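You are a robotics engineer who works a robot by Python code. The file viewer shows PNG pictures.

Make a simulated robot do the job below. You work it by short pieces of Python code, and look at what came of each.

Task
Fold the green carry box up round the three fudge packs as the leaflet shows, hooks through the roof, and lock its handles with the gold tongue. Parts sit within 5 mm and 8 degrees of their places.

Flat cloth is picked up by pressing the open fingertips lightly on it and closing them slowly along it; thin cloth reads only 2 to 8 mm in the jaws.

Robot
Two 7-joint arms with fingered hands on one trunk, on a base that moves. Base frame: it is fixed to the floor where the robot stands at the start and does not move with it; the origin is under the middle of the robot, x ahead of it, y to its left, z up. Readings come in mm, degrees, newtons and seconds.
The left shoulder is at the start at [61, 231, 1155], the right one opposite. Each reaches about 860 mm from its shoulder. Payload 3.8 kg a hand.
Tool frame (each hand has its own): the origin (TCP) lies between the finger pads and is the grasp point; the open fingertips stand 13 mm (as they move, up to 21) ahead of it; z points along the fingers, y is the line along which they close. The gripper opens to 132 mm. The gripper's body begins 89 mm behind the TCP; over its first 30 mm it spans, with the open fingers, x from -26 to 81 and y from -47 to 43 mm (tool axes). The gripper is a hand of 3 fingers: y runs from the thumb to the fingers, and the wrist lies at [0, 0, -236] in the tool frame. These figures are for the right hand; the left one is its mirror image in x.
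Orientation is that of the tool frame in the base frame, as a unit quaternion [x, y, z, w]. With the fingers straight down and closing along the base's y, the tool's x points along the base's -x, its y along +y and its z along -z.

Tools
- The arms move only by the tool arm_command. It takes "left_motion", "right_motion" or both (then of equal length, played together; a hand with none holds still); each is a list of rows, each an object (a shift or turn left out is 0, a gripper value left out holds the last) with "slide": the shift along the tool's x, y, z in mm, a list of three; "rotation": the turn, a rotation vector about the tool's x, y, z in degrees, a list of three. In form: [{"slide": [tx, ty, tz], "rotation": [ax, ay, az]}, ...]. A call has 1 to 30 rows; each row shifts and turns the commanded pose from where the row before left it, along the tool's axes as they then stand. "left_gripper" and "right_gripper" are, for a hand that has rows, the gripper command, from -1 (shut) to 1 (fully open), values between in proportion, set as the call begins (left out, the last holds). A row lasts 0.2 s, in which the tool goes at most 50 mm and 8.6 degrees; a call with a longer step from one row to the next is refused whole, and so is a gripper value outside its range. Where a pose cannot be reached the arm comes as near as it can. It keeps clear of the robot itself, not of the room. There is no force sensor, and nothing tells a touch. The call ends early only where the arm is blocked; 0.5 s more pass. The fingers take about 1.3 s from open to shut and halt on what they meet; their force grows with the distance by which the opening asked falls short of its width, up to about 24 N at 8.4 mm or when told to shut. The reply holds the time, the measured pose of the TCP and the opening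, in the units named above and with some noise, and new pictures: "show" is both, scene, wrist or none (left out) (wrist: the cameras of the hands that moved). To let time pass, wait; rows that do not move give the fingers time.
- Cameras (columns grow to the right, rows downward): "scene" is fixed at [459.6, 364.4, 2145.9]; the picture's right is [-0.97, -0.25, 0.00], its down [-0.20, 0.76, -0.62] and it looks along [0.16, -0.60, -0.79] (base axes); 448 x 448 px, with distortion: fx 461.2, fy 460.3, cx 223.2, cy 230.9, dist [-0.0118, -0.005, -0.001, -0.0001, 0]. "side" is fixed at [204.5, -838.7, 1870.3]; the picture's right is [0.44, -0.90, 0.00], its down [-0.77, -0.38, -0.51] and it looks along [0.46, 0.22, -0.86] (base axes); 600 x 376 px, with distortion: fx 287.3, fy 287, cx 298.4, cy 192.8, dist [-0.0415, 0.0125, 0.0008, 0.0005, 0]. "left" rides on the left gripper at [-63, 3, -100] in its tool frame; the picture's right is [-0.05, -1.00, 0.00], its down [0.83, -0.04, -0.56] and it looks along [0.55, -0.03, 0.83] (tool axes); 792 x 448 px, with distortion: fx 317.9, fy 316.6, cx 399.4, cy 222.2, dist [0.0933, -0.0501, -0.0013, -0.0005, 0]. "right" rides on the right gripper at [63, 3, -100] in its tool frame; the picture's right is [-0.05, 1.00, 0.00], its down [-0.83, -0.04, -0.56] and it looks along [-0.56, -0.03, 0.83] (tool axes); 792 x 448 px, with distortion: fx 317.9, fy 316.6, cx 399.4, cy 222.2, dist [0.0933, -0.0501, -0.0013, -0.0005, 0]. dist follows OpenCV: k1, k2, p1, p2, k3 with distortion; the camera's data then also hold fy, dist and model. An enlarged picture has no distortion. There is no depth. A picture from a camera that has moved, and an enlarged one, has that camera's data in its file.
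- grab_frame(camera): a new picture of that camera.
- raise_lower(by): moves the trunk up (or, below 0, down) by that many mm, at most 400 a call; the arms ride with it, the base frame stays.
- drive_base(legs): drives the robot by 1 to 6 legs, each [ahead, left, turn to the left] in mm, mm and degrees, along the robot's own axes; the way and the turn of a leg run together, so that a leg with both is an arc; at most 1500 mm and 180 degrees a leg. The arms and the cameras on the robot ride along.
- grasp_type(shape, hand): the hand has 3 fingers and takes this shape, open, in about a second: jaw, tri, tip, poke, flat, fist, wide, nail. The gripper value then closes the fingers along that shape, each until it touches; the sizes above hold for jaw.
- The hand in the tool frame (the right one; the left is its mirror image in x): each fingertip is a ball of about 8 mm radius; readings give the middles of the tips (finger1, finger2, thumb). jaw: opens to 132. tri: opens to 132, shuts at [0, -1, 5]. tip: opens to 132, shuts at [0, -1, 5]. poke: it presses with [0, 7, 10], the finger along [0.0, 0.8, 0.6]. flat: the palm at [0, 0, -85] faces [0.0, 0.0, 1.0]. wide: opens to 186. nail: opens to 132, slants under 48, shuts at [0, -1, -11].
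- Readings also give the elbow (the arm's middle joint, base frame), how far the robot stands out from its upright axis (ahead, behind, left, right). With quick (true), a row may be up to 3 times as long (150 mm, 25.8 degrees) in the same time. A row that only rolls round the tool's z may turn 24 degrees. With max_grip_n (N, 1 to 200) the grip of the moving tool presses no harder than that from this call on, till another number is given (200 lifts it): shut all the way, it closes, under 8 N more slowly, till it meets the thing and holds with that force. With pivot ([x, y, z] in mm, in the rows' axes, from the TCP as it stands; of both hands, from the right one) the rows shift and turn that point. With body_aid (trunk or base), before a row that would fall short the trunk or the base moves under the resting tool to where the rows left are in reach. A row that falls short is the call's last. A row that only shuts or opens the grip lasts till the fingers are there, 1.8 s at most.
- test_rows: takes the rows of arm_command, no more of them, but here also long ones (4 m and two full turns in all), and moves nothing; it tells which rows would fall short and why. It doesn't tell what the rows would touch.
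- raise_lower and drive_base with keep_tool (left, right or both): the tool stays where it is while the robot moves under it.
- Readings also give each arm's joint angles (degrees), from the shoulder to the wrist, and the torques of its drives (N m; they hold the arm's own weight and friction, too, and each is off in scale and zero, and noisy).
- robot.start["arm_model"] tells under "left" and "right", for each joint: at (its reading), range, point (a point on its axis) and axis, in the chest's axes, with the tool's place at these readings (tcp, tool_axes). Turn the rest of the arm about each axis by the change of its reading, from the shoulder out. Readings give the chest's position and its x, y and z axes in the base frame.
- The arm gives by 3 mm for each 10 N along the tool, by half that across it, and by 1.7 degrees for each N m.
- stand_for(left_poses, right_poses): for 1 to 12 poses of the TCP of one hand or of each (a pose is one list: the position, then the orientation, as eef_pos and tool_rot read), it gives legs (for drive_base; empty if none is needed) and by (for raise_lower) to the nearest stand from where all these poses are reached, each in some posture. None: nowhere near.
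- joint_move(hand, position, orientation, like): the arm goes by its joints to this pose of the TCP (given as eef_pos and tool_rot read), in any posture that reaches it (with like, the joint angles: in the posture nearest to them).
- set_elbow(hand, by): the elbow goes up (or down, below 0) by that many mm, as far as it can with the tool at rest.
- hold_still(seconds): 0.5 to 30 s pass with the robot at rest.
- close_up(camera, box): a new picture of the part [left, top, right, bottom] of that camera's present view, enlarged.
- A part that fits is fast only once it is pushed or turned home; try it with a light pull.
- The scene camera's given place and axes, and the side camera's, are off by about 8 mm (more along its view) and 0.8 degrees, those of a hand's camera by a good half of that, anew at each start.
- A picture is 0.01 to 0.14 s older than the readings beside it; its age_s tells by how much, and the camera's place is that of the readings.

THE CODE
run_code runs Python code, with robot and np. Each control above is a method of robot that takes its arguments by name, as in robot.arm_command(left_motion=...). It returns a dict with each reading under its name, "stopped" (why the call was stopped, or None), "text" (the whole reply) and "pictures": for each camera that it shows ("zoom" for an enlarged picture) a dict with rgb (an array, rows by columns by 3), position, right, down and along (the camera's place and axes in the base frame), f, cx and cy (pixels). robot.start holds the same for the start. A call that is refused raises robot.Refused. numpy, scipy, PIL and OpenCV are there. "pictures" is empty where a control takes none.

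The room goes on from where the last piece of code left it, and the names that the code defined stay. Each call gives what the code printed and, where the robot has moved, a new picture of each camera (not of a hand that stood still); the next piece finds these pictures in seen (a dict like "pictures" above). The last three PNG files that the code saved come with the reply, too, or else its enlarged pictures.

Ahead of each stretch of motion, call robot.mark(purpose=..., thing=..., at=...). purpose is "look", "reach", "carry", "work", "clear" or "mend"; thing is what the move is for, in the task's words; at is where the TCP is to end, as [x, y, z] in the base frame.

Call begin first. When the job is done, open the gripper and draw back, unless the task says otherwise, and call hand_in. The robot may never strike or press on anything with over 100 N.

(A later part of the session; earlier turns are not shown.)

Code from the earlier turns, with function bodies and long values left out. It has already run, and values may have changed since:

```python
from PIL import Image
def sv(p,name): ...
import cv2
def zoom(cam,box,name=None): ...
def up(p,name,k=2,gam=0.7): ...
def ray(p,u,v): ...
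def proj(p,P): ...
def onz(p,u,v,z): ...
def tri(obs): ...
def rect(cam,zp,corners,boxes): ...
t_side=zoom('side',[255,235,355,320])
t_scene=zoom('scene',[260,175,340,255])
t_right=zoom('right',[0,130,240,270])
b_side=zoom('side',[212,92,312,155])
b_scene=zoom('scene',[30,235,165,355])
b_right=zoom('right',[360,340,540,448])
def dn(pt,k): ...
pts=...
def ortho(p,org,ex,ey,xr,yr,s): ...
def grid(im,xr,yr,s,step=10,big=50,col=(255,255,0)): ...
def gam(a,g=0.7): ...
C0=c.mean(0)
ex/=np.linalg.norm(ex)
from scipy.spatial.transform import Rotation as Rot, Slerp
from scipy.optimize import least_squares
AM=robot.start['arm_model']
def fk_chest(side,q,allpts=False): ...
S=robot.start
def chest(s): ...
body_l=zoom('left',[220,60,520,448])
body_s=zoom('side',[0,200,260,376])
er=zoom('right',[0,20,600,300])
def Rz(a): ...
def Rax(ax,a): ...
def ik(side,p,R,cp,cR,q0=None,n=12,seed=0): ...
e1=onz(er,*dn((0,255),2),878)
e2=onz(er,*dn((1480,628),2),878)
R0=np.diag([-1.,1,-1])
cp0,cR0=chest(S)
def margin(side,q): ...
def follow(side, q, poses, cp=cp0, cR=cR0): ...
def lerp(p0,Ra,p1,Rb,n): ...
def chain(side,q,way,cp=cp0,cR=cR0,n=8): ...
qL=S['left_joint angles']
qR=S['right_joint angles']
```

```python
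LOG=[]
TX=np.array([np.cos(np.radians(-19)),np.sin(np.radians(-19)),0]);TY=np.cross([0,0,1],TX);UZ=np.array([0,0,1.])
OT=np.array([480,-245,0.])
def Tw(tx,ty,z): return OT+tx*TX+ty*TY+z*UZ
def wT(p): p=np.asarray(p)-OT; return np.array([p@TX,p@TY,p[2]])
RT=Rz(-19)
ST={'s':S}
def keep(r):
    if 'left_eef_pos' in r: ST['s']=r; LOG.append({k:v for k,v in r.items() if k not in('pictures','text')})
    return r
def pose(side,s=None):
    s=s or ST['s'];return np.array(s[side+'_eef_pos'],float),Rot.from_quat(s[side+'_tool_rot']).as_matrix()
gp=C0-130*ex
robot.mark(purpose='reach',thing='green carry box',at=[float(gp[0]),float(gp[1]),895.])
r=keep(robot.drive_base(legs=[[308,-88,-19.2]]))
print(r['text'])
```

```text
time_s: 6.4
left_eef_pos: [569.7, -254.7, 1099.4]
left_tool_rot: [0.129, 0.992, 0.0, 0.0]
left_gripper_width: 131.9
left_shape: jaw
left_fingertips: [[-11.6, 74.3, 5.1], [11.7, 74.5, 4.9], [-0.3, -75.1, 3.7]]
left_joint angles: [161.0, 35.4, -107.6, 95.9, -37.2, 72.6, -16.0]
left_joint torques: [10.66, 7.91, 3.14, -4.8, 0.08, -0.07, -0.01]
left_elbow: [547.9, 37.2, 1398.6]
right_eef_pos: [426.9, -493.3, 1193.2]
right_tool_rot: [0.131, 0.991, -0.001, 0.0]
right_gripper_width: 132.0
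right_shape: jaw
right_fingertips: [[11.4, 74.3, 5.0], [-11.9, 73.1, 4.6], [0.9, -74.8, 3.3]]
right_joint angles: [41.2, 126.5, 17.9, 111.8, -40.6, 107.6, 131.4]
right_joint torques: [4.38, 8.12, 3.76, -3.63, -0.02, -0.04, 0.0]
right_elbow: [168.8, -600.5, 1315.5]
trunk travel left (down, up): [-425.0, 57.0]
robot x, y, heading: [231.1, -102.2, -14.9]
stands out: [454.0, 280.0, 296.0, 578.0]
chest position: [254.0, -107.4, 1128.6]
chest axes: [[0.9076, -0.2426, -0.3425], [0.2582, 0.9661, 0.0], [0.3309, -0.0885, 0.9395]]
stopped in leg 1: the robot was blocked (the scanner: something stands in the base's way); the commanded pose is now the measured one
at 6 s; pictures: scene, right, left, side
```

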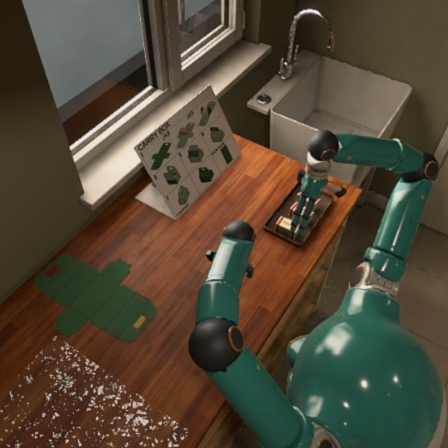

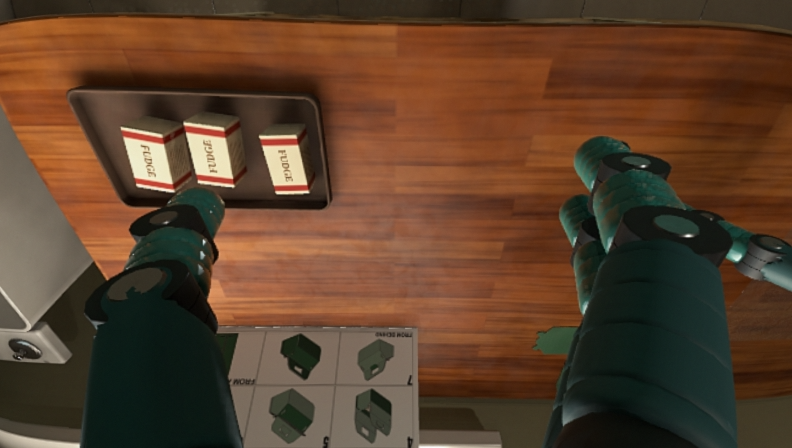

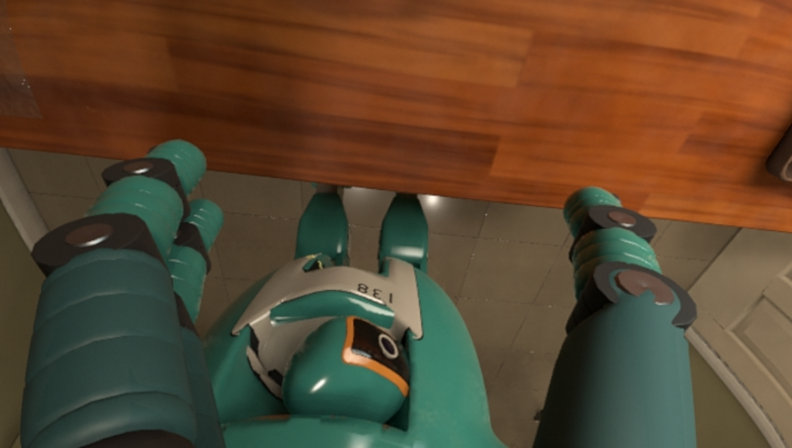

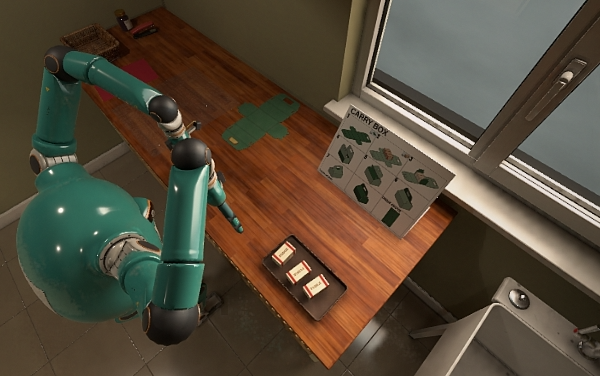

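```python
ps=[robot.grab_frame(camera='right') for i in range(6)]
print(ps[0].keys())
for r in ps: 
    p=r['pictures']['right'];print(p['position'],p['along'],p['right'],r.get('right_eef_pos'),r.get('time_s'))
t_r2=zoom('right',[110,95,330,215]);up(t_r2,'a.png',2,0.8)
l_r2=zoom('right',[215,320,435,448]);up(l_r2,'b.png',2,0.8)
t_s2=zoom('side',[262,238,340,302]);up(t_s2,'c.png',2,0.8)
print(t_r2['position'],t_r2['f'])
```

```text
dict_keys(['stopped', 'text', 'taken', 'pictures'])
[ 366.5 -475.  1293. ] [ 0.53   -0.171  -0.8306] [3.083e-01 9.513e-01 9.000e-04] None None
[ 366.5 -475.  1293. ] [ 0.53   -0.171  -0.8306] [3.083e-01 9.513e-01 9.000e-04] None None
[ 366.5 -475.  1293. ] [ 0.53   -0.171  -0.8306] [3.083e-01 9.513e-01 9.000e-04] None None
[ 366.5 -475.  1293. ] [ 0.53   -0.171  -0.8306] [3.083e-01 9.513e-01 9.000e-04] None None
[ 366.5 -475.  1293. ] [ 0.53   -0.171  -0.8306] [3.083e-01 9.513e-01 9.000e-04] None None
[ 366.5 -475.  1293. ] [ 0.53   -0.171  -0.8306] [3.083e-01 9.513e-01 9.000e-04] None None
[ 366.5 -475.  1293. ] 1197.1
at 6 s; pictures: a.png, b.png, c.png
```

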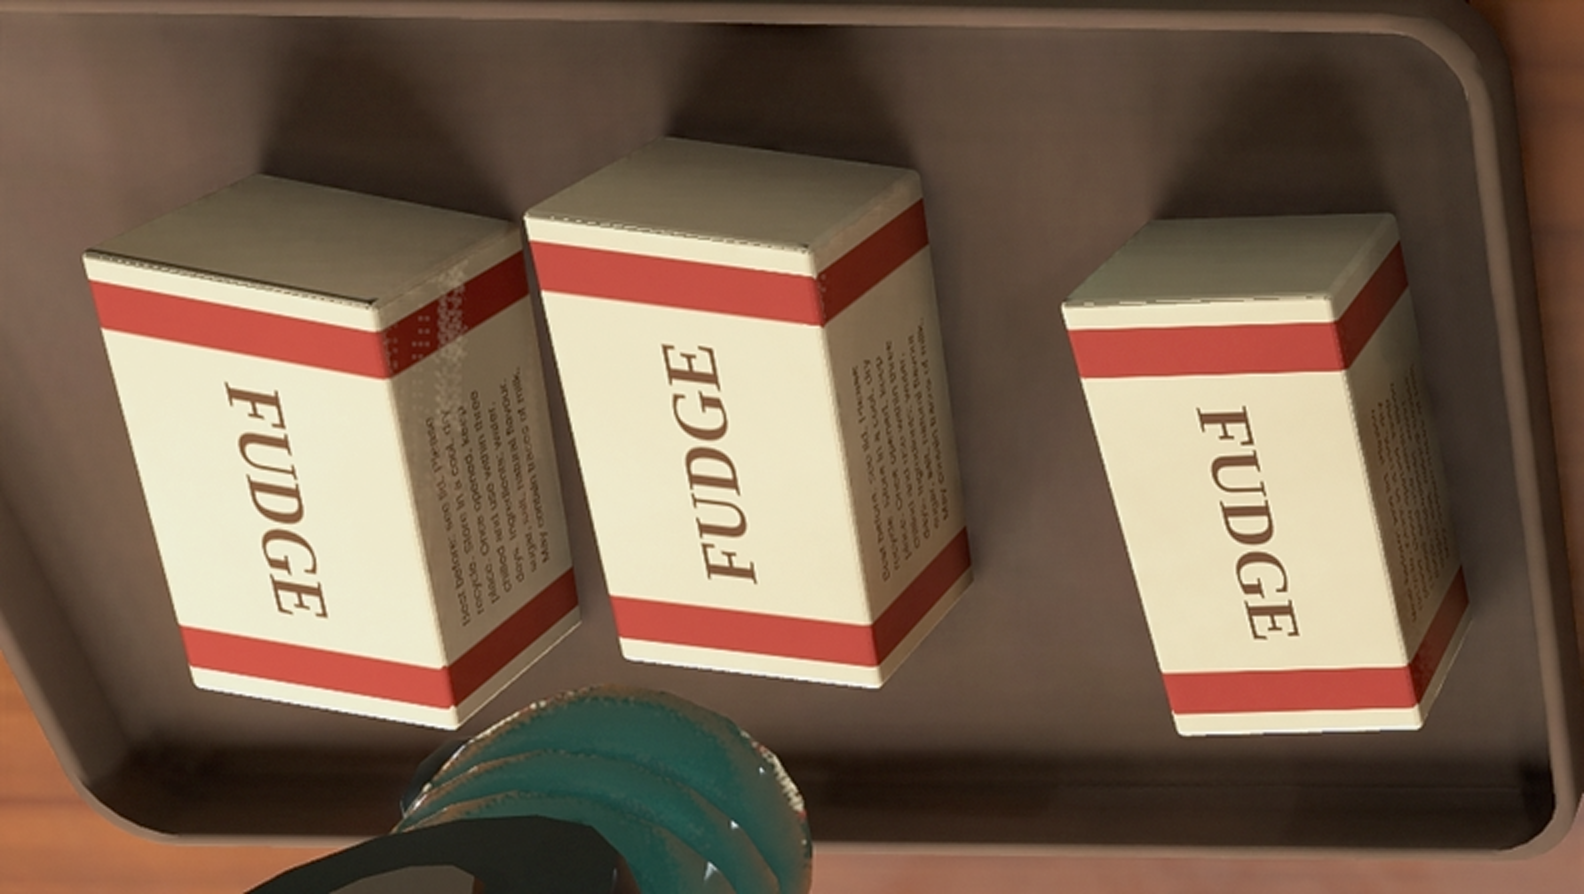

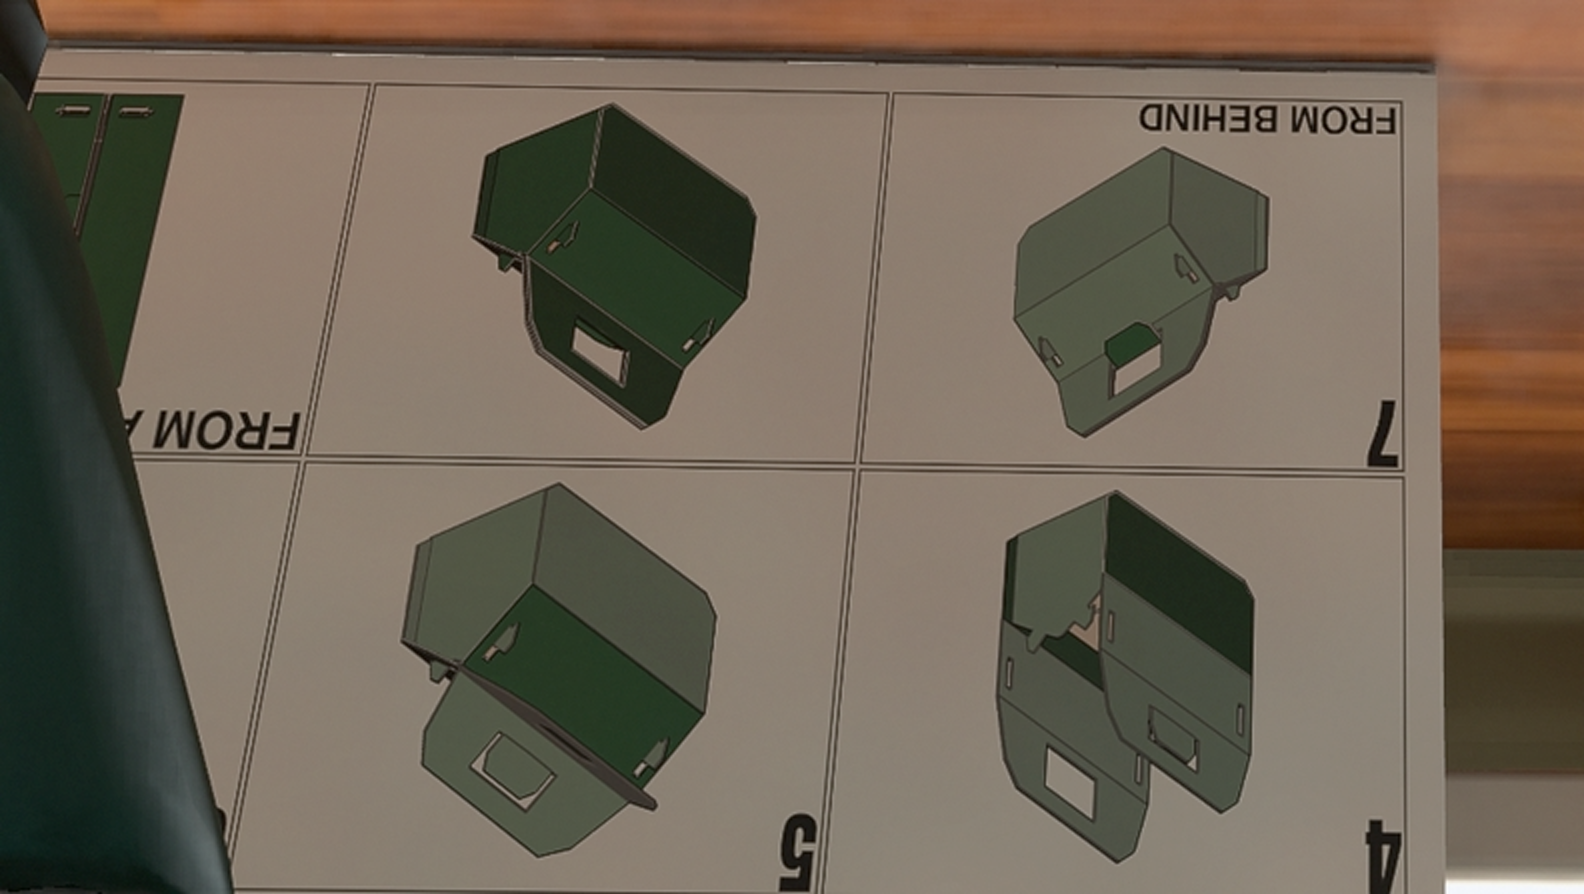

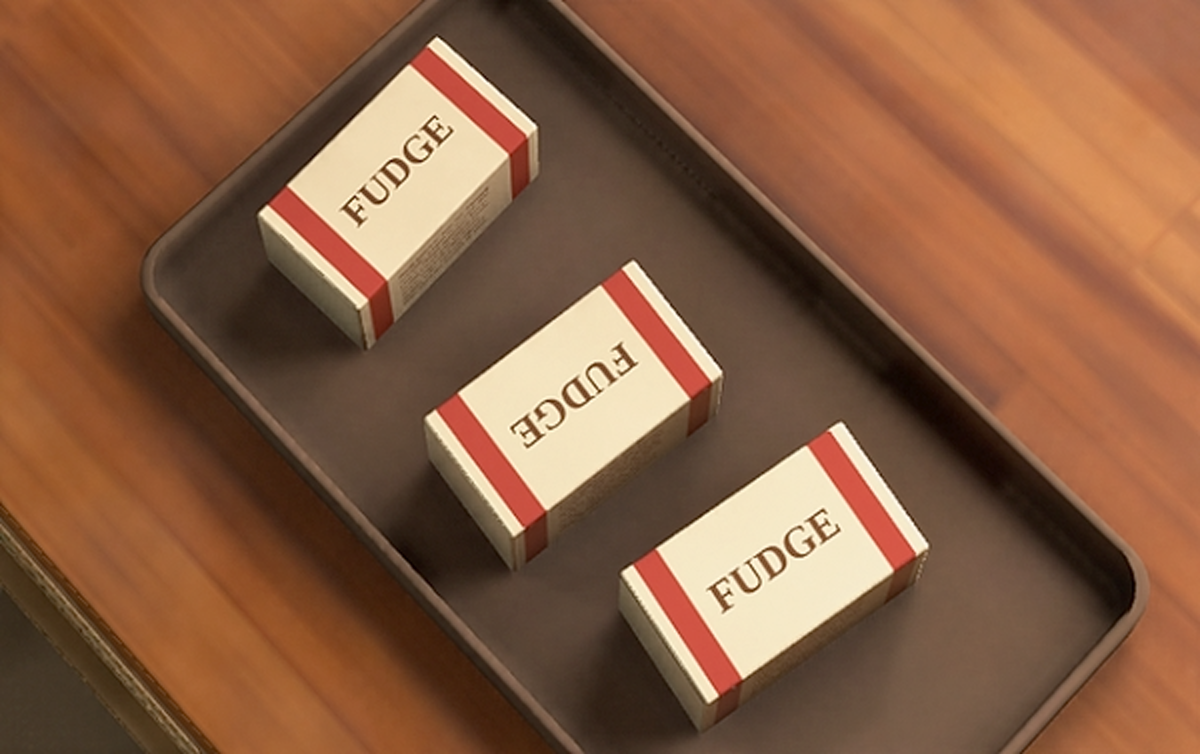

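```python
def upr(p,name,k=2,g=0.7):
    a=gam(np.asarray(p['rgb']),g)[::-1,::-1]
    Image.fromarray(cv2.resize(np.ascontiguousarray(a),None,fx=k,fy=k,interpolation=cv2.INTER_CUBIC)).save(name)
upr(zoom('right',[335,335,410,385]),'a.png',2,0.6)
upr(zoom('right',[262,330,337,385]),'b.png',2,0.6)
upr(zoom('right',[262,388,337,445]),'c.png',2,0.6)
```

```text
at 6 s; pictures: a.png, b.png, c.png
```

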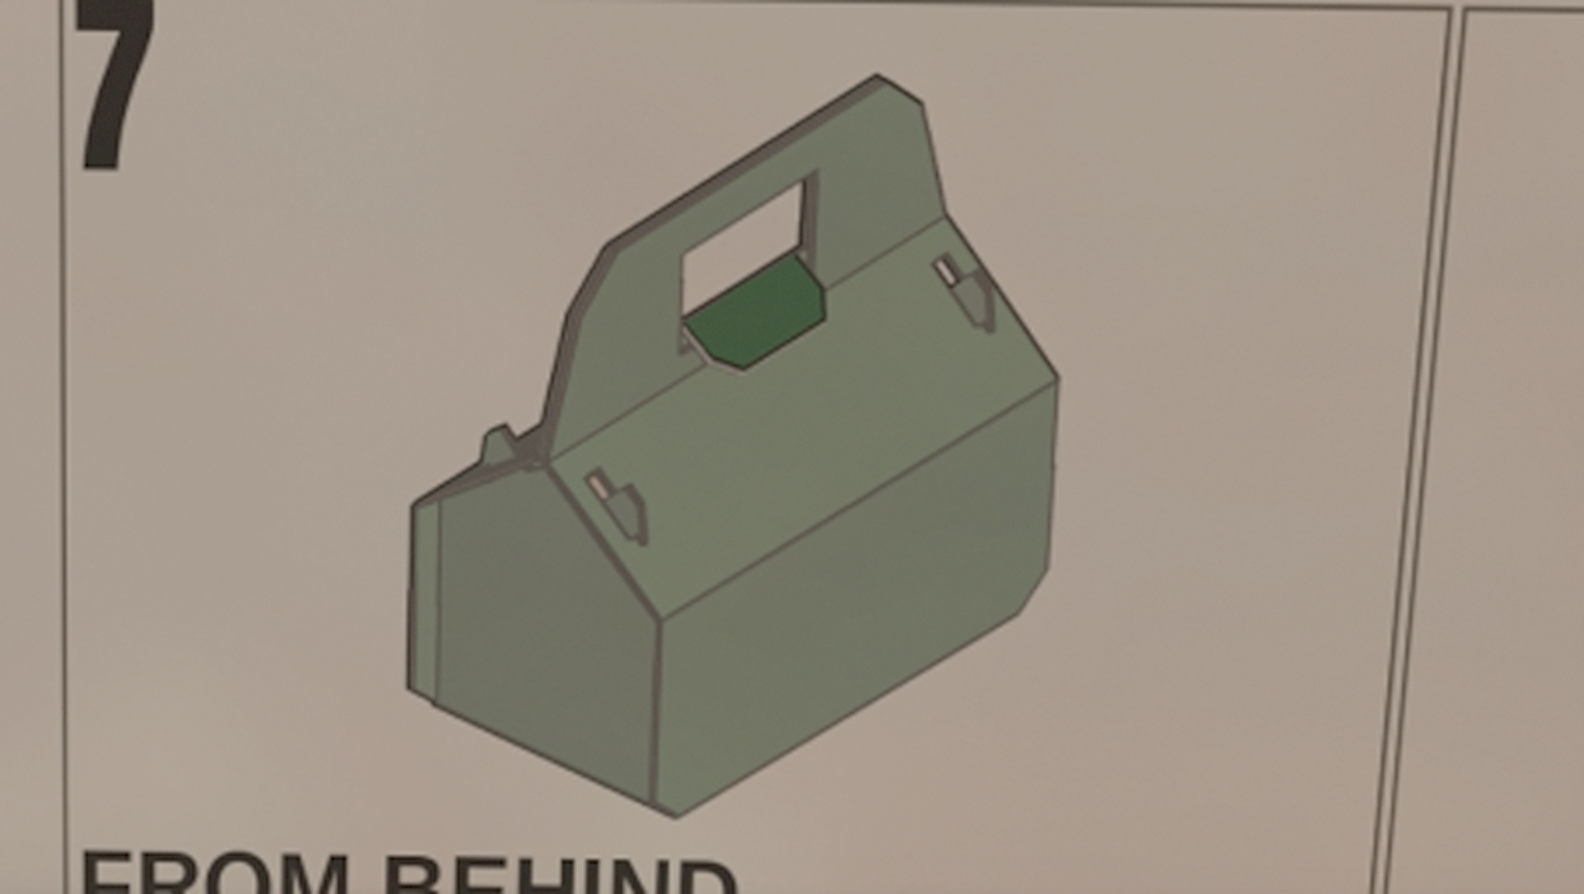

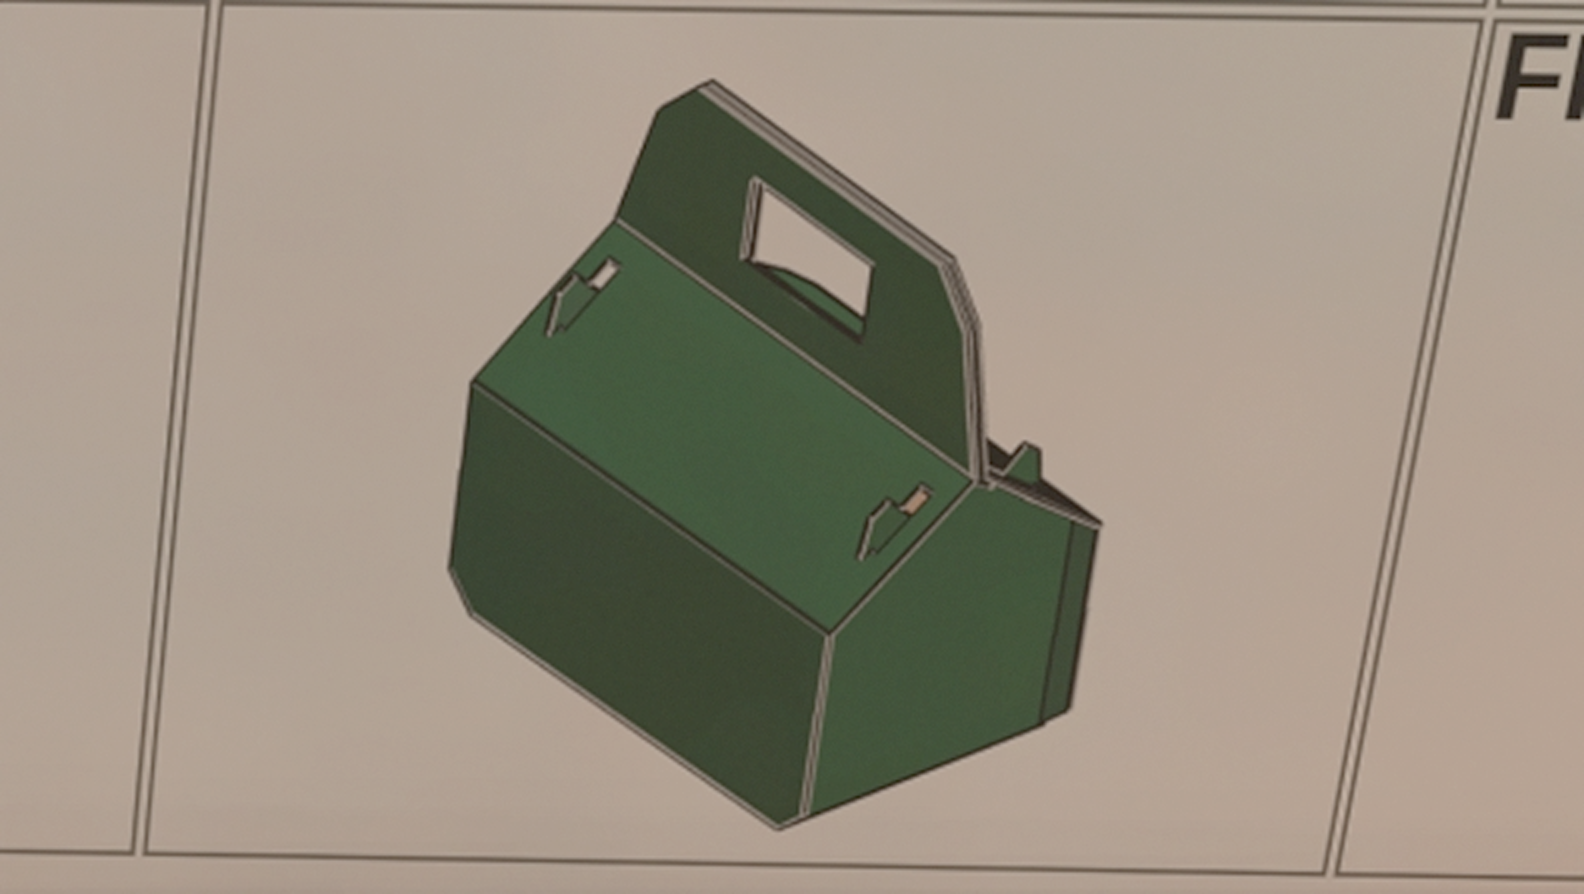

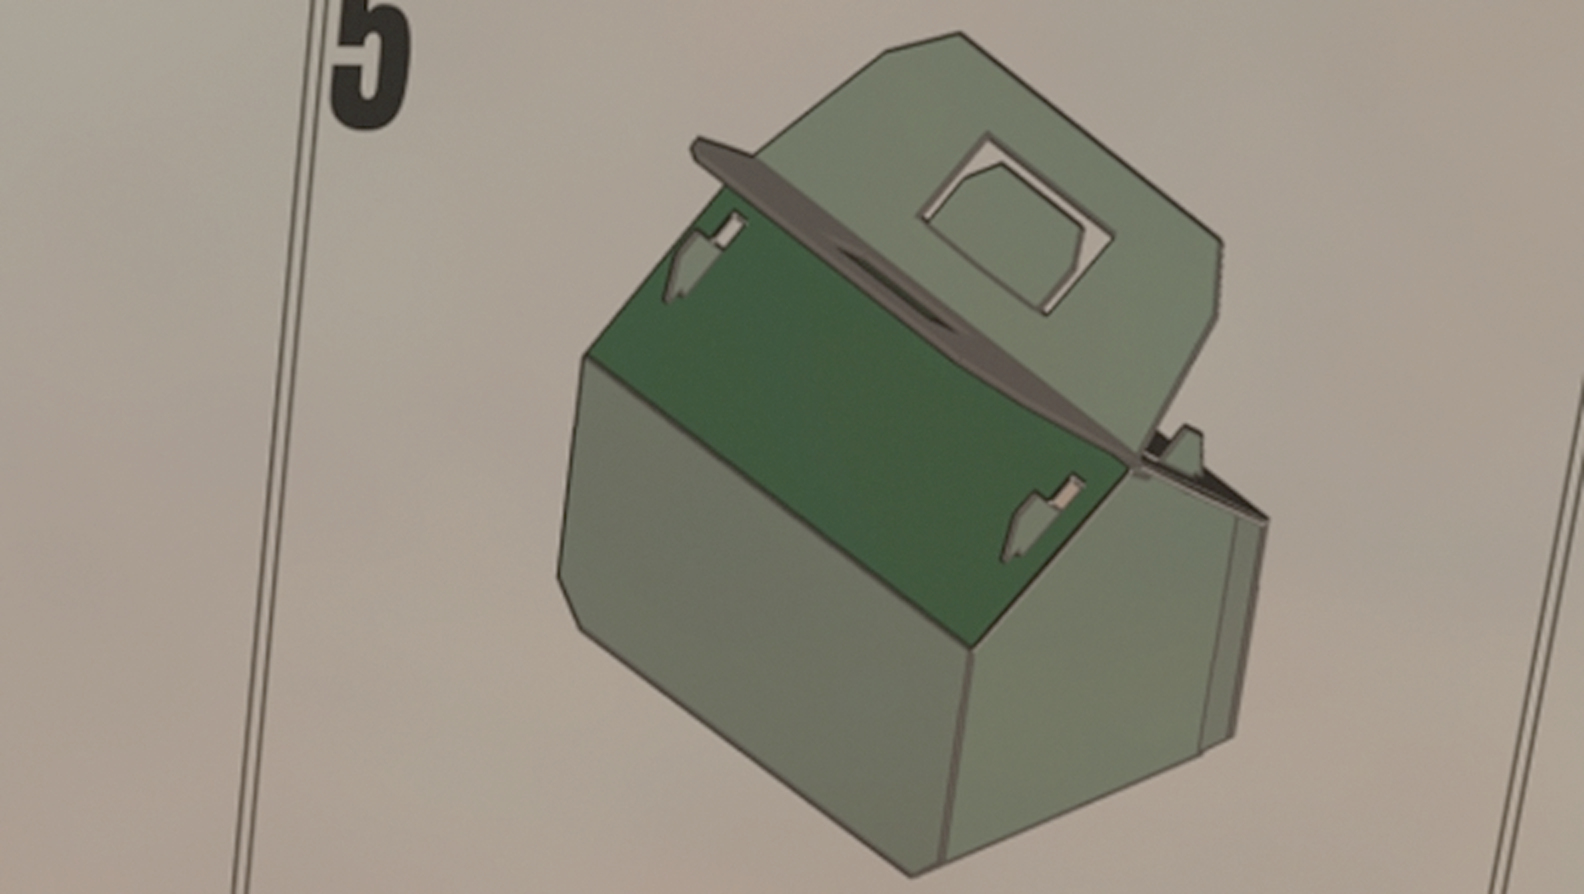

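```python
from scipy.interpolate import PchipInterpolator, CubicSpline
CMD={s:pose(s) for s in('left','right')}
def resync(side): CMD[side]=pose(side)
def mkrows(side,poses):
    p,R=CMD[side];rows=[]
    for p1,R1 in poses:
        rows.append({'slide':[float(x) for x in R.T@(np.asarray(p1)-p)],'rotation':[float(x) for x in np.degrees(Rot.from_matrix(R.T@R1).as_rotvec())]})
        p,R=np.asarray(p1,float),R1
    return rows
def path(side,way,v=35,w=7.0,n=None,ease=True,start=None):
    """smooth path from the commanded pose through way=[(p,R),..]; v mm and w deg a row at most"""
    W=[start or CMD[side]]+[(np.asarray(p,float),R) for p,R in way]
    d=[max(np.linalg.norm(b[0]-a[0])/v,np.degrees(Rot.from_matrix(a[1].T@b[1]).magnitude())/w,1e-3) for a,b in zip(W,W[1:])]
    s=np.r_[0,np.cumsum(d)]
    P=PchipInterpolator(s,np.array([x[0] for x in W]));Sl=Slerp(s,Rot.from_matrix([x[1] for x in W]))
    if n is None: n=int(np.ceil(s[-1]))+(2 if ease and s[-1]>2 else 0)
    n=max(n,1)
    wts=np.ones(n)
    if ease and n>=5: wts[0]=wts[-1]=0.35;wts[1]=wts[-2]=0.75
    t=np.minimum(np.cumsum(wts)/wts.sum()*s[-1],s[-1])
    return [(P(x),Sl(x).as_matrix()) for x in t]
def gval(mm,full=132.): return float(np.clip(mm/full*2-1,-1,1))
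def go(L=None,R=None,gl=None,gr=None,**kw):
    n=max(len(L or []),len(R or []));r=None
    if L: L=list(L)+[L[-1]]*(n-len(L))
    if R: R=list(R)+[R[-1]]*(n-len(R))
    for i in range(0,n,30):
        a=dict(kw)
        if L:
            a['left_motion']=mkrows('left',L[i:i+30])
            if gl is not None and i==0: a['left_gripper']=gl
        if R:
            a['right_motion']=mkrows('right',R[i:i+30])
            if gr is not None and i==0: a['right_gripper']=gr
        r=keep(robot.arm_command(**a))
        for s,X in(('left',L),('right',R)):
            if X: CMD[s]=(np.asarray(X[i:i+30][-1][0],float),X[i:i+30][-1][1])
        if r['stopped']:
            print('STOPPED',r['stopped']);print(r['text'])
            for s,X in(('left',L),('right',R)):
                if X: resync(s)
            break
    for s,X in(('left',L),('right',R)):
        if X: rep(s)
    return r
def rep(s):
    r=ST['s'];p,Rm=pose(s)
    print(s,'t',r['time_s'],'T',wT(p).round(1),'err',(RT.T@(p-CMD[s][0])).round(1),'roterr',(RT.T@np.degrees(Rot.from_matrix(Rm@CMD[s][1].T).as_rotvec())).round(1),'w',r[s+'_gripper_width'],'tips',r[s+'_fingertips'])
    print('   q',r[s+'_joint angles'],'tau',r[s+'_joint torques'],'chest',r['chest position'])
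def test(L=None,R=None):
    a={}
    if L: a['left_motion']=mkrows('left',L)
    if R: a['right_motion']=mkrows('right',R)
    print(robot.test_rows(**a)['text'])
def RD(roll): return RT@Rz(roll)@R0
def mark(purpose,thing,at): robot.mark(purpose=purpose,thing=thing,at=[round(float(x),1) for x in at])
print(wT(pose('left')[0]),wT(C0),np.degrees(np.arctan2(ex[1],ex[0]))+19)
gp=C0-150*ex+np.array([-4,2,0])
p0=CMD['left'][0]
way=[((p0+gp)/2*[1,1,0]+[0,0,1085],RD(92)),(gp*[1,1,0]+[0,0,1010]-25*ex,RD(182))]
test(L=[way[0],way[1],(gp*[1,1,0]+[0,0,893],RD(182))])
```

```text
[  87.97102733   20.03193327 1099.4       ] [528.11909282 177.57958874 882.        ] 2.2435775758703613
every row is in reach
left fingertips at the last pose, as now bent (base frame): [[857.0, -271.0, 888.0], [880.0, -278.0, 888.0], [912.0, -132.0, 889.0]]
at 6 s; pictures: scene, side
```

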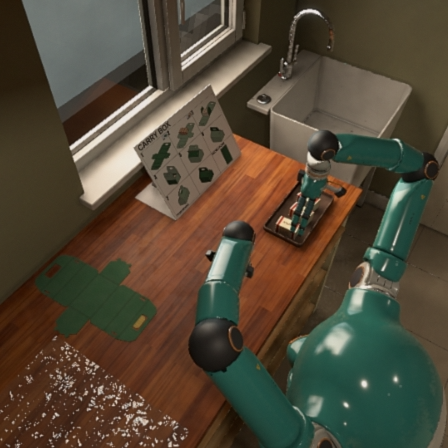

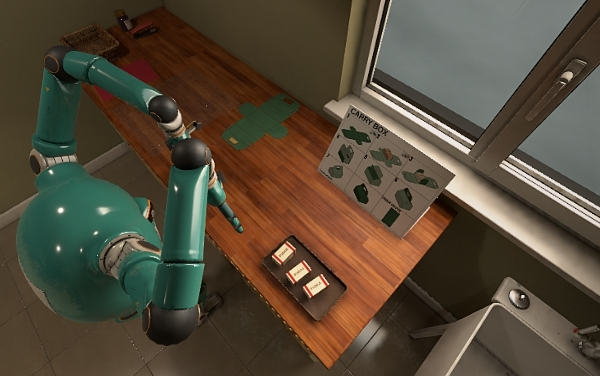

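```python
mark('reach','green carry box',gp*[1,1,0]+[0,0,895])
r=go(L=path('left',way,v=40,w=8.0),gl=gval(104))
```

```text
left t 11.9 T [ 350.5  171.4 1010.4] err [1.7 0.  0.4] roterr [ 0.2 -0.1 -0.5] w 101.6 tips [[-12.0, 60.3, 5.3], [11.8, 59.8, 5.3], [0.7, -61.1, 4.7]]
   q [134.9, 27.0, -125.1, 41.3, -37.6, 82.8, 116.6] tau [16.78, 7.35, 2.22, -5.16, 0.11, 0.06, -0.09] chest [254.5, -107.8, 1124.4]
at 12 s; pictures: scene, left, side
```

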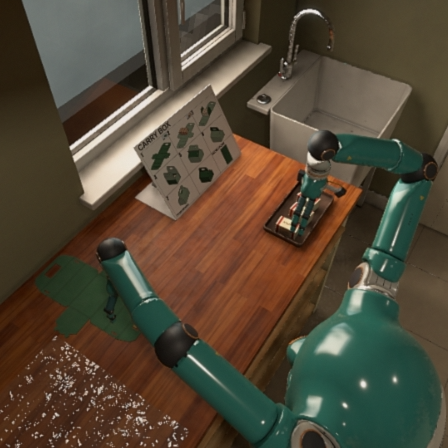

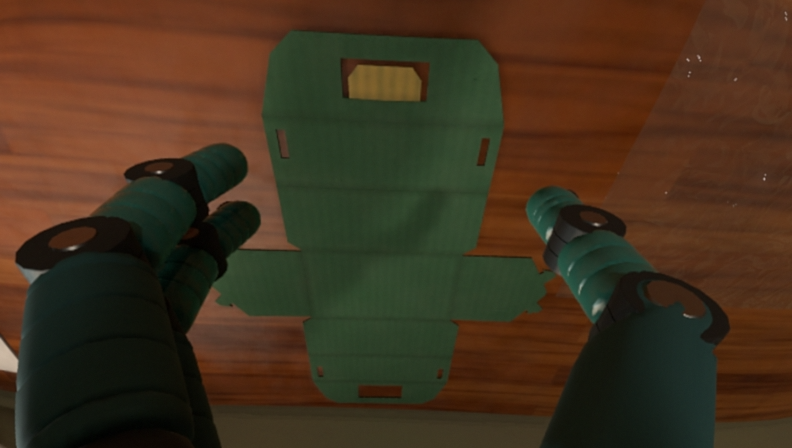

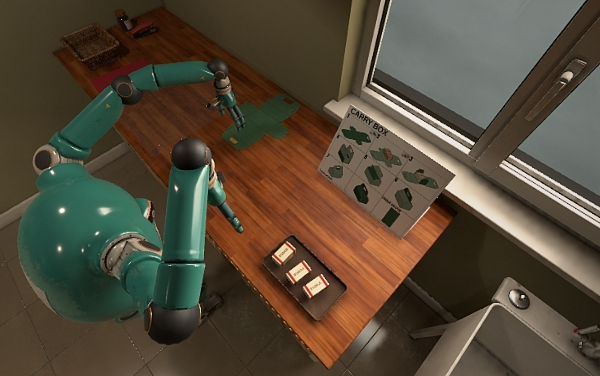

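```python
SA=ST['s']
b_l1=zoom('left',[250,20,520,173]);up(b_l1,'a.png',2,0.65)
b_l2=zoom('left',[205,200,565,410]);up(b_l2,'b.png',2,0.65)
f_l1=zoom('left',[100,100,700,330]);up(f_l1,'c.png',2,0.5)
```

```text
at 12 s; pictures: a.png, b.png, c.png
```

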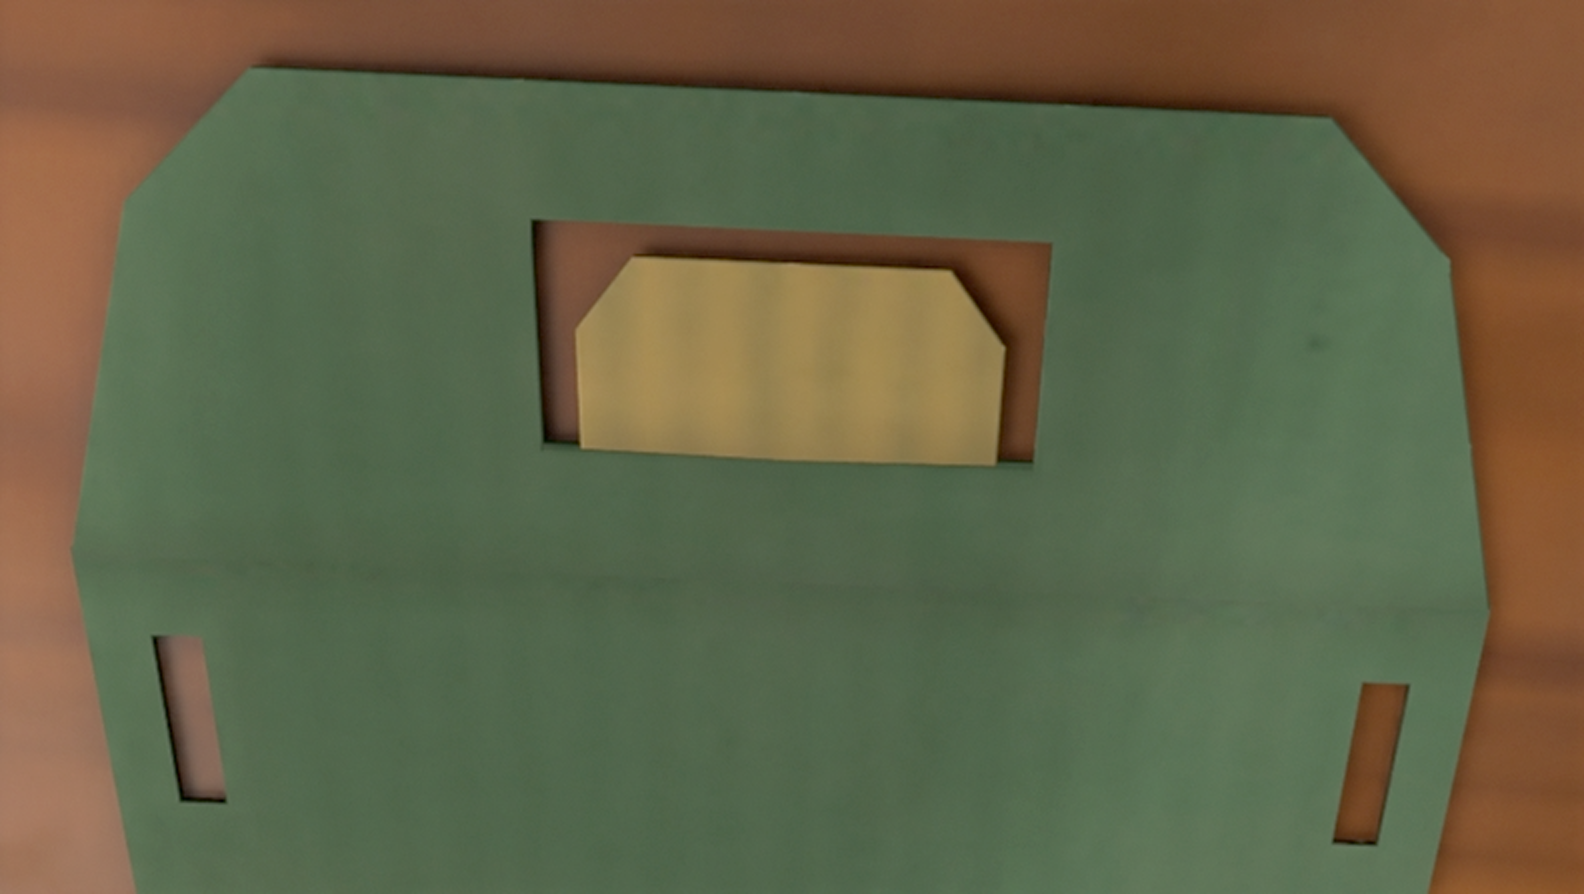

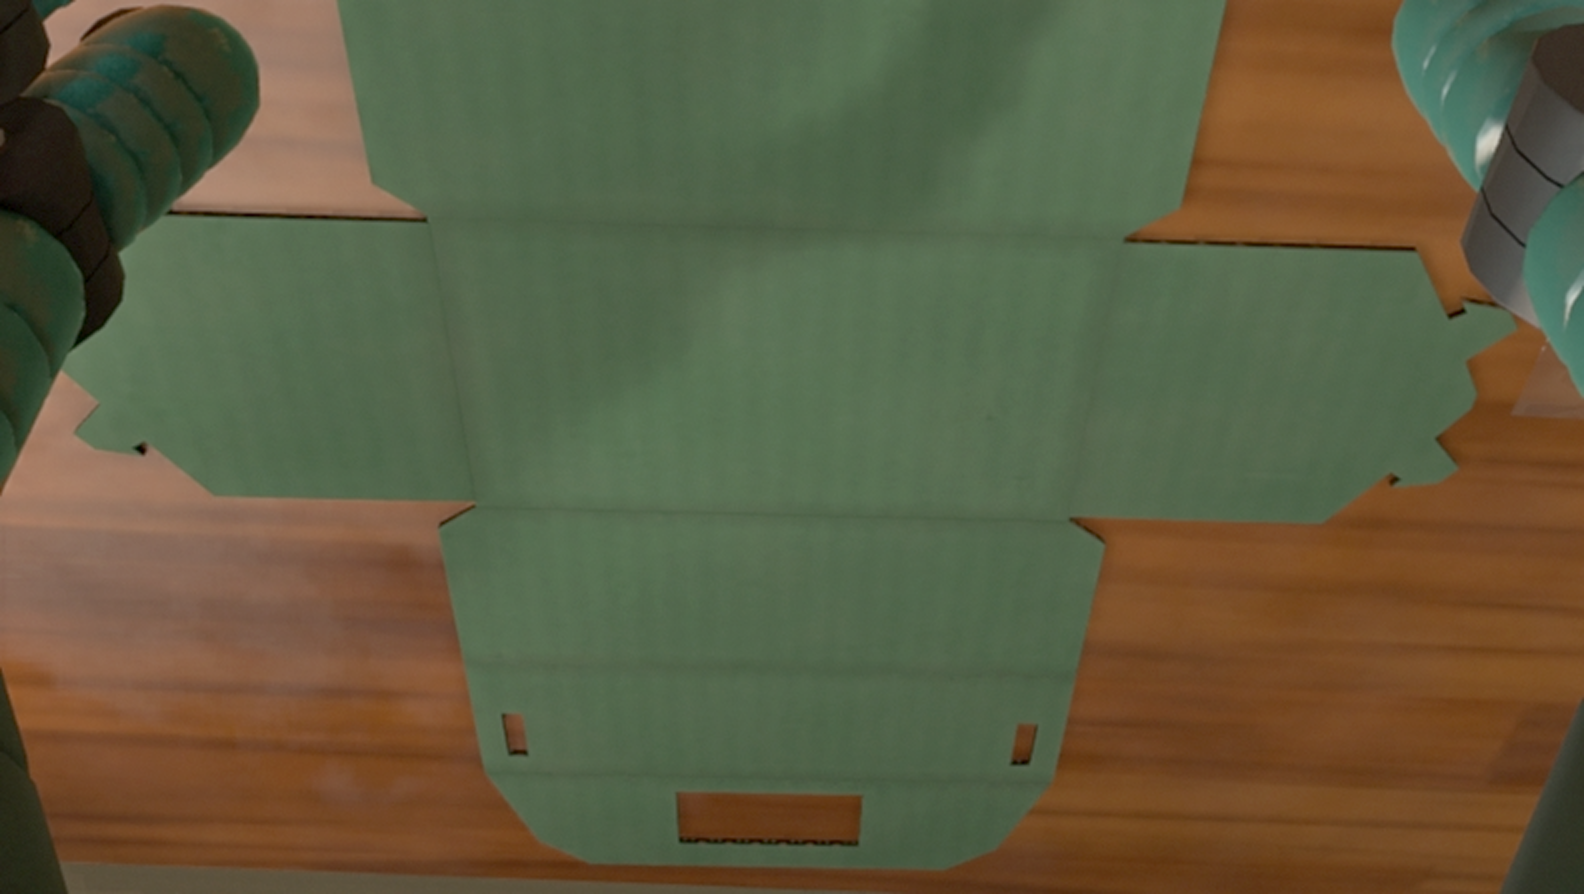

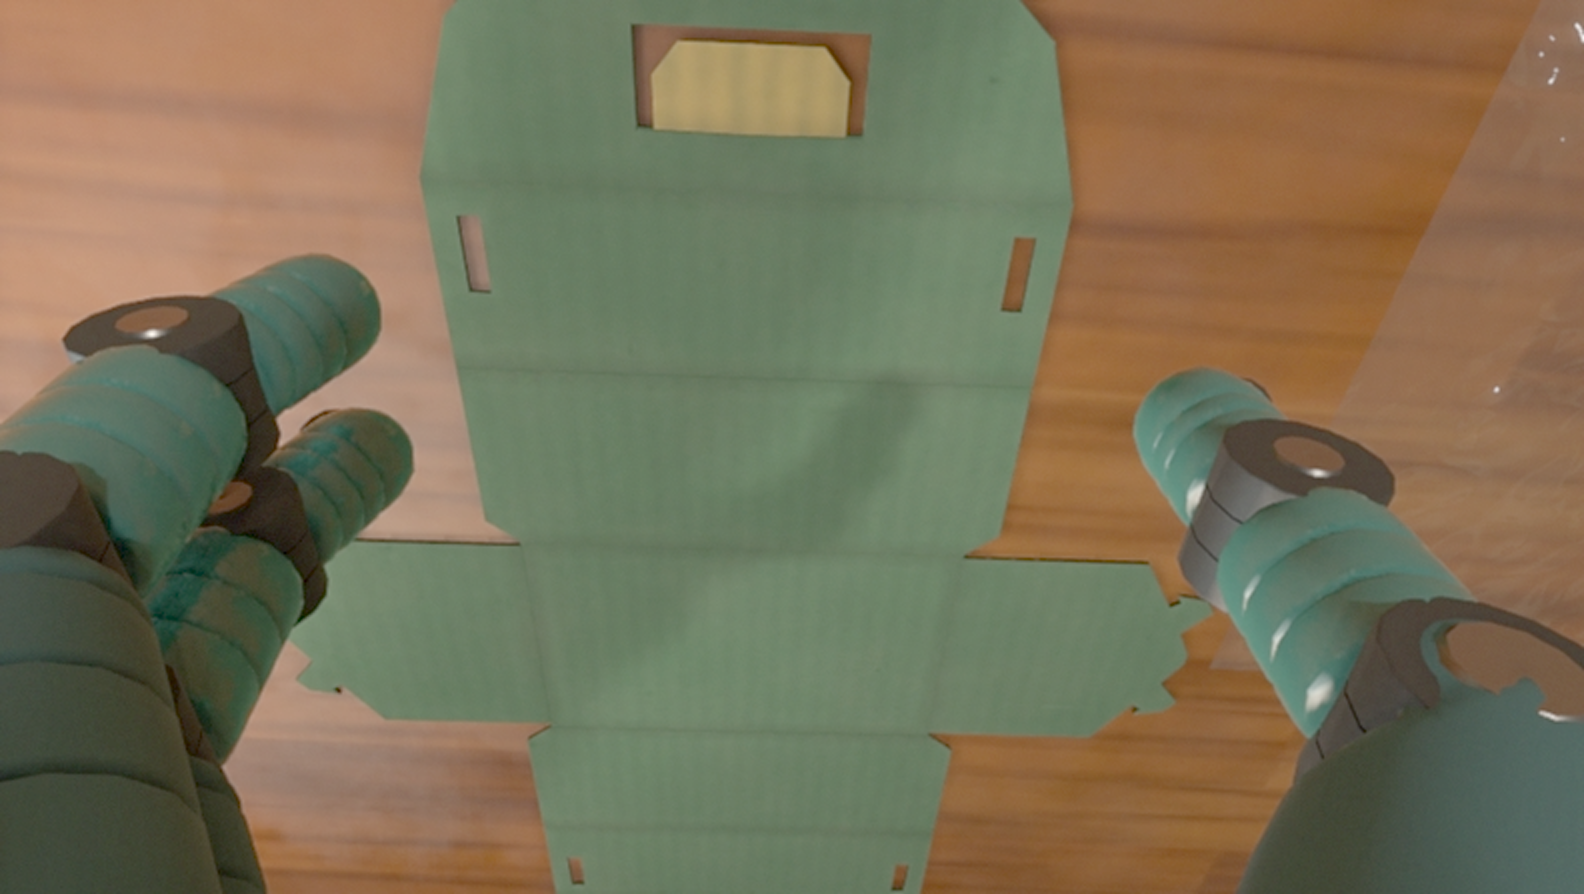

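```python
from scipy.ndimage import map_coordinates, gaussian_filter
CAL={c:np.zeros(6) for c in('scene','side','left','right')}
for p,c in[(b_scene,'scene'),(t_scene,'scene'),(b_side,'side'),(t_side,'side'),(t_s2,'side'),(b_right,'right'),(t_right,'right'),(t_r2,'right'),(b_l1,'left'),(b_l2,'left'),(f_l1,'left')]: p['cam']=c
_zoom=zoom
def zoom(cam,box,name=None):
    r=robot.close_up(camera=cam,box=[float(b) for b in box]);p=r['pictures']['zoom'];p['cam']=cam
    if cam in('left','right'): p['tool']=pose(cam);p['tips']=np.array(ST['s'][cam+'_fingertips'])
    return p
def cor(p,d=None):
    d=CAL[p['cam']] if d is None else d
    M=np.array([p['right'],p['down'],p['along']]).T
    U,_,Vt=np.linalg.svd(M);M=U@Vt
    M2=M@Rot.from_rotvec(np.radians(d[3:6])).as_matrix()
    q=dict(p);q['position']=np.asarray(p['position'])+M@d[:3];q['right'],q['down'],q['along']=M2.T
    return q
# quarter outline (u,v), from the handle's tip round to the gable's tip
Q0=np.array([[204.5,53],[191,67.5],[155.5,79],[52,79],[42.5,69],[42.5,129.5],[24,141],[25.5,143],[29,141.5],[27,152.5],[22,156],[12.5,148],[3,153]])
X0=np.array([127,147,66.5,71.5,169,191,26,164,192,26])
def outlines(Q,X):
    o=np.vstack([Q,(Q*[-1,1])[::-1],Q*[-1,-1],(Q*[1,-1])[::-1]])
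    def rc(u0,u1,v0,v1): # clockwise, so the card is always on the left
        u0,u1=sorted((u0,u1),key=float);v0,v1=sorted((v0,v1),key=float)
        return np.array([[u0,v0],[u0,v1],[u1,v1],[u1,v0]])
    H=[rc(su*X[0],su*X[1],sv_*X[2],sv_*X[3]) for su in(1,-1) for sv_ in(1,-1)]+[rc(-X[4],-X[5],-X[6],X[6]),rc(X[7],X[8],-X[9],X[9])]
    return [o]+H
def segs(Q,X):
    A=[];B=[]
    for o in outlines(Q,X): A.append(o);B.append(np.roll(o,-1,0))
    return np.vstack(A),np.vstack(B)
def flatW(uv,bp):
    c,s=np.cos(np.radians(bp[3])),np.sin(np.radians(bp[3]))
    return np.stack([bp[0]+c*uv[...,0]-s*uv[...,1],bp[1]+s*uv[...,0]+c*uv[...,1],np.full(uv.shape[:-1],bp[2])],-1)
def green(p):
    if 'grn' not in p:
        a=np.asarray(p['rgb']).astype(np.float32);p['grn']=gaussian_filter(a[...,1]-a[...,0]*0.9,0.6)
    return p['grn']
def findedges(p,Q,X,bp,rng,step=3.0):
    A,B=segs(Q,X);out=[];pc=cor(p);g=green(p);rgb=np.asarray(p['rgb']).astype(float);H,W=g.shape
    for i,(a,b) in enumerate(zip(A,B)):
        Ln=np.linalg.norm(b-a);n=max(1,int(Ln/step));d=(b-a)/Ln;nin=np.array([-d[1],d[0]])
        for t in (np.arange(n)+1)/(n+1):
            m=a+(b-a)*t;r_=min(rng,max(1.2,0.45*Ln))
            ss=np.linspace(-r_,r_,41);uv=proj(pc,flatW(m+ss[:,None]*nin,bp))
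            if uv.min()<2 or uv[:,0].max()>W-3 or uv[:,1].max()>H-3: continue
            pr=map_coordinates(g,[uv[:,1],uv[:,0]],order=1)
            col=np.array([map_coordinates(rgb[...,k],[uv[-4:,1],uv[-4:,0]],order=1).mean() for k in range(3)])
            hi=pr[-6:].mean()
            if hi<10 or pr[:4].mean()>hi*0.2 or col[2]>col[0]*1.15: continue
            k=np.where(pr<hi*0.35)[0][-1]
            if k>=36: continue
            f=(hi*0.35-pr[k])/(pr[k+1]-pr[k]);out.append((i,*(uv[k]+(uv[k+1]-uv[k])*f)))
    return np.array(out).reshape(-1,3)
def edgeres(pc,E,A,B,bp):
    a=proj(pc,flatW(A[E[:,0].astype(int)],bp));b=proj(pc,flatW(B[E[:,0].astype(int)],bp));d=b-a;d/=np.linalg.norm(d,axis=1)[:,None]
    return d[:,0]*(E[:,2]-a[:,1])-d[:,1]*(E[:,1]-a[:,0])
# point observations: (picture, pixel, key)
OBS=[]
bl={'far-y':(42.5,-69),'near-y':(-42.5,-69),'near+y':(-42.5,69),'far+y':(42.5,69),'nh-y':(-204.5,-53),'nh+y':(-204.5,53),'farhole_in-y':(164,-26),'farhole_in+y':(164,26),'g-y near':(-42.5,-129.5),'g-y far':(42.5,-129.5),'g+y near':(-42.5,129.5),'g+y far':(42.5,129.5)}
for k,v in pts.items():
    for p,x,kk in zip((b_scene,b_side,b_right),v,(3,2,2)): OBS.append((p,dn(x,kk),bl[k]))
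for p,x,k in[(b_l1,(249,69),'nh-y'),(b_l1,(1331,119),'nh+y'),(b_l2,(427,220),'near-y'),(b_l2,(1125,241),'near+y'),(b_l2,(475,505),'far-y'),(b_l2,(1070,518),'far+y'),(b_l2,(677,793),'farhole_in-y'),(b_l2,(862,796),'farhole_in+y'),(b_l2,(214,495),'g-y far'),(b_l2,(1322,522),'g+y far'),(b_l2,(1416,250),'g+y near')]: OBS.append((p,dn(x,2),bl[k]))
# packs: corners a(near,-y) b(near,+y) c(far,+y) d(far,-y); capital = bottom
PO=[]
def addp(p,k,i,d):
    for c,x in d.items(): PO.append((p,dn(x,k),i,c))
addp(t_scene,2,2,dict(a=(678,270),b=(601,338),c=(418,219),d=(498,153)));addp(t_scene,2,1,dict(a=(603,413),b=(525,487),c=(333,372),d=(409,298),B=(511,571),C=(319,454)));addp(t_scene,2,0,dict(a=(455,553),b=(394,641),c=(177,545),d=(239,457),B=(383,725)))
addp(t_s2,2,2,dict(a=(706,703),b=(619,572),c=(842,421),d=(929,546),A=(701,732)));addp(t_s2,2,1,dict(a=(514,536),b=(424,418),c=(634,259),d=(723,374),A=(514,572)));addp(t_s2,2,0,dict(a=(359,308),b=(258,213),c=(436,36),d=(538,126),A=(366,350)))
addp(t_right,2,2,dict(a=(152,351),b=(405,431),c=(426,704),d=(197,635),A=(346,260),B=(566,341)));addp(t_right,2,1,dict(a=(537,405),b=(777,476),c=(792,746),d=(578,689),A=(703,312),B=(907,377)))
addp(t_r2,2,2,dict(a=(81,252),b=(378,303),c=(457,731),d=(195,688),A=(262,173),C=(581,622)));addp(t_r2,2,1,dict(a=(522,213),b=(813,247),c=(881,689),d=(623,659),A=(669,136),B=(918,170),C=(973,581)));addp(t_r2,2,0,dict(a=(1060,304),b=(1332,296),c=(1421,729),d=(1177,737),B=(1394,212)))
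CS=dict(a=(-1,-1),b=(-1,1),c=(1,1),d=(1,-1))
def packpt(pp,dims,z0,c):
    s=CS[c.lower()];return np.r_[pp[:2]+Rz(pp[2])[:2,:2]@(np.array(s)*dims[:2]/2),z0+(dims[2] if c.islower() else 0)]
cams=['scene','side','left','right']
def unpack(x): return dict(zip(cams,x[:24].reshape(4,6))),x[24:28],x[28:37].reshape(3,3),x[37:40],x[40]
def prior(cal): return np.concatenate([cal[c]/(np.array([5,5,8,.5,.5,.5]) if c in('scene','side') else np.array([3,3,3,.3,.3,.3])) for c in cams])
def packres(cal,pp,dims,z0):
    return np.concatenate([(proj(cor(p,cal[p['cam']]),packpt(pp[i],dims,z0,c))-x)/1.0 for p,x,i,c in PO])
def f1(x):
    cal,bp,pp,dims,z0=unpack(x)
    r=[(proj(cor(p,cal[p['cam']]),flatW(np.array(uv,float),bp))-px)/1.5 for p,px,uv in OBS]
    return np.r_[np.concatenate(r),packres(cal,pp,dims,z0),prior(cal)]
x=np.r_[np.zeros(24),1033,-247,882,-16.7,480,-648,-17,447,-729,-26,430,-797,-30,75,41,48,882]
s=least_squares(f1,x);x=s.x;cal,bp,pp,dims,z0=unpack(x)
np.set_printoptions(suppress=True,precision=2,linewidth=200)
print(cal,bp,pp,dims,z0,np.sqrt(np.mean(s.fun**2)));print(np.sqrt(np.diag(np.linalg.inv(s.jac.T@s.jac)))[24:])
CAL.update(cal)
```

```text
{'scene': array([  8.61,  -2.17, -17.25,   0.08,   0.17,  -0.18]), 'side': array([ 1.85, -0.02, -2.35,  0.51, -0.02, -0.48]), 'left': array([ 5.09,  3.69,  6.46, -0.22,  0.19, -0.06]), 'right': array([-1.59,  3.8 ,  1.8 , -0.05,  0.2 ,  0.14])} [1023.22 -246.2   893.71  -16.61] [[ 479.14 -652.52  -16.42]
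 [ 443.5  -727.19  -26.07]
 [ 428.09 -796.08  -29.93]] [74.09 40.79 41.  ] 898.1197790392906 0.8405650260703684
[1.77 2.32 2.16 0.12 1.46 1.32 0.19 1.41 1.26 0.16 1.38 1.22 0.16 0.18 0.13 0.22 2.23]
at 12 s; pictures: none, as the robot has not moved
```

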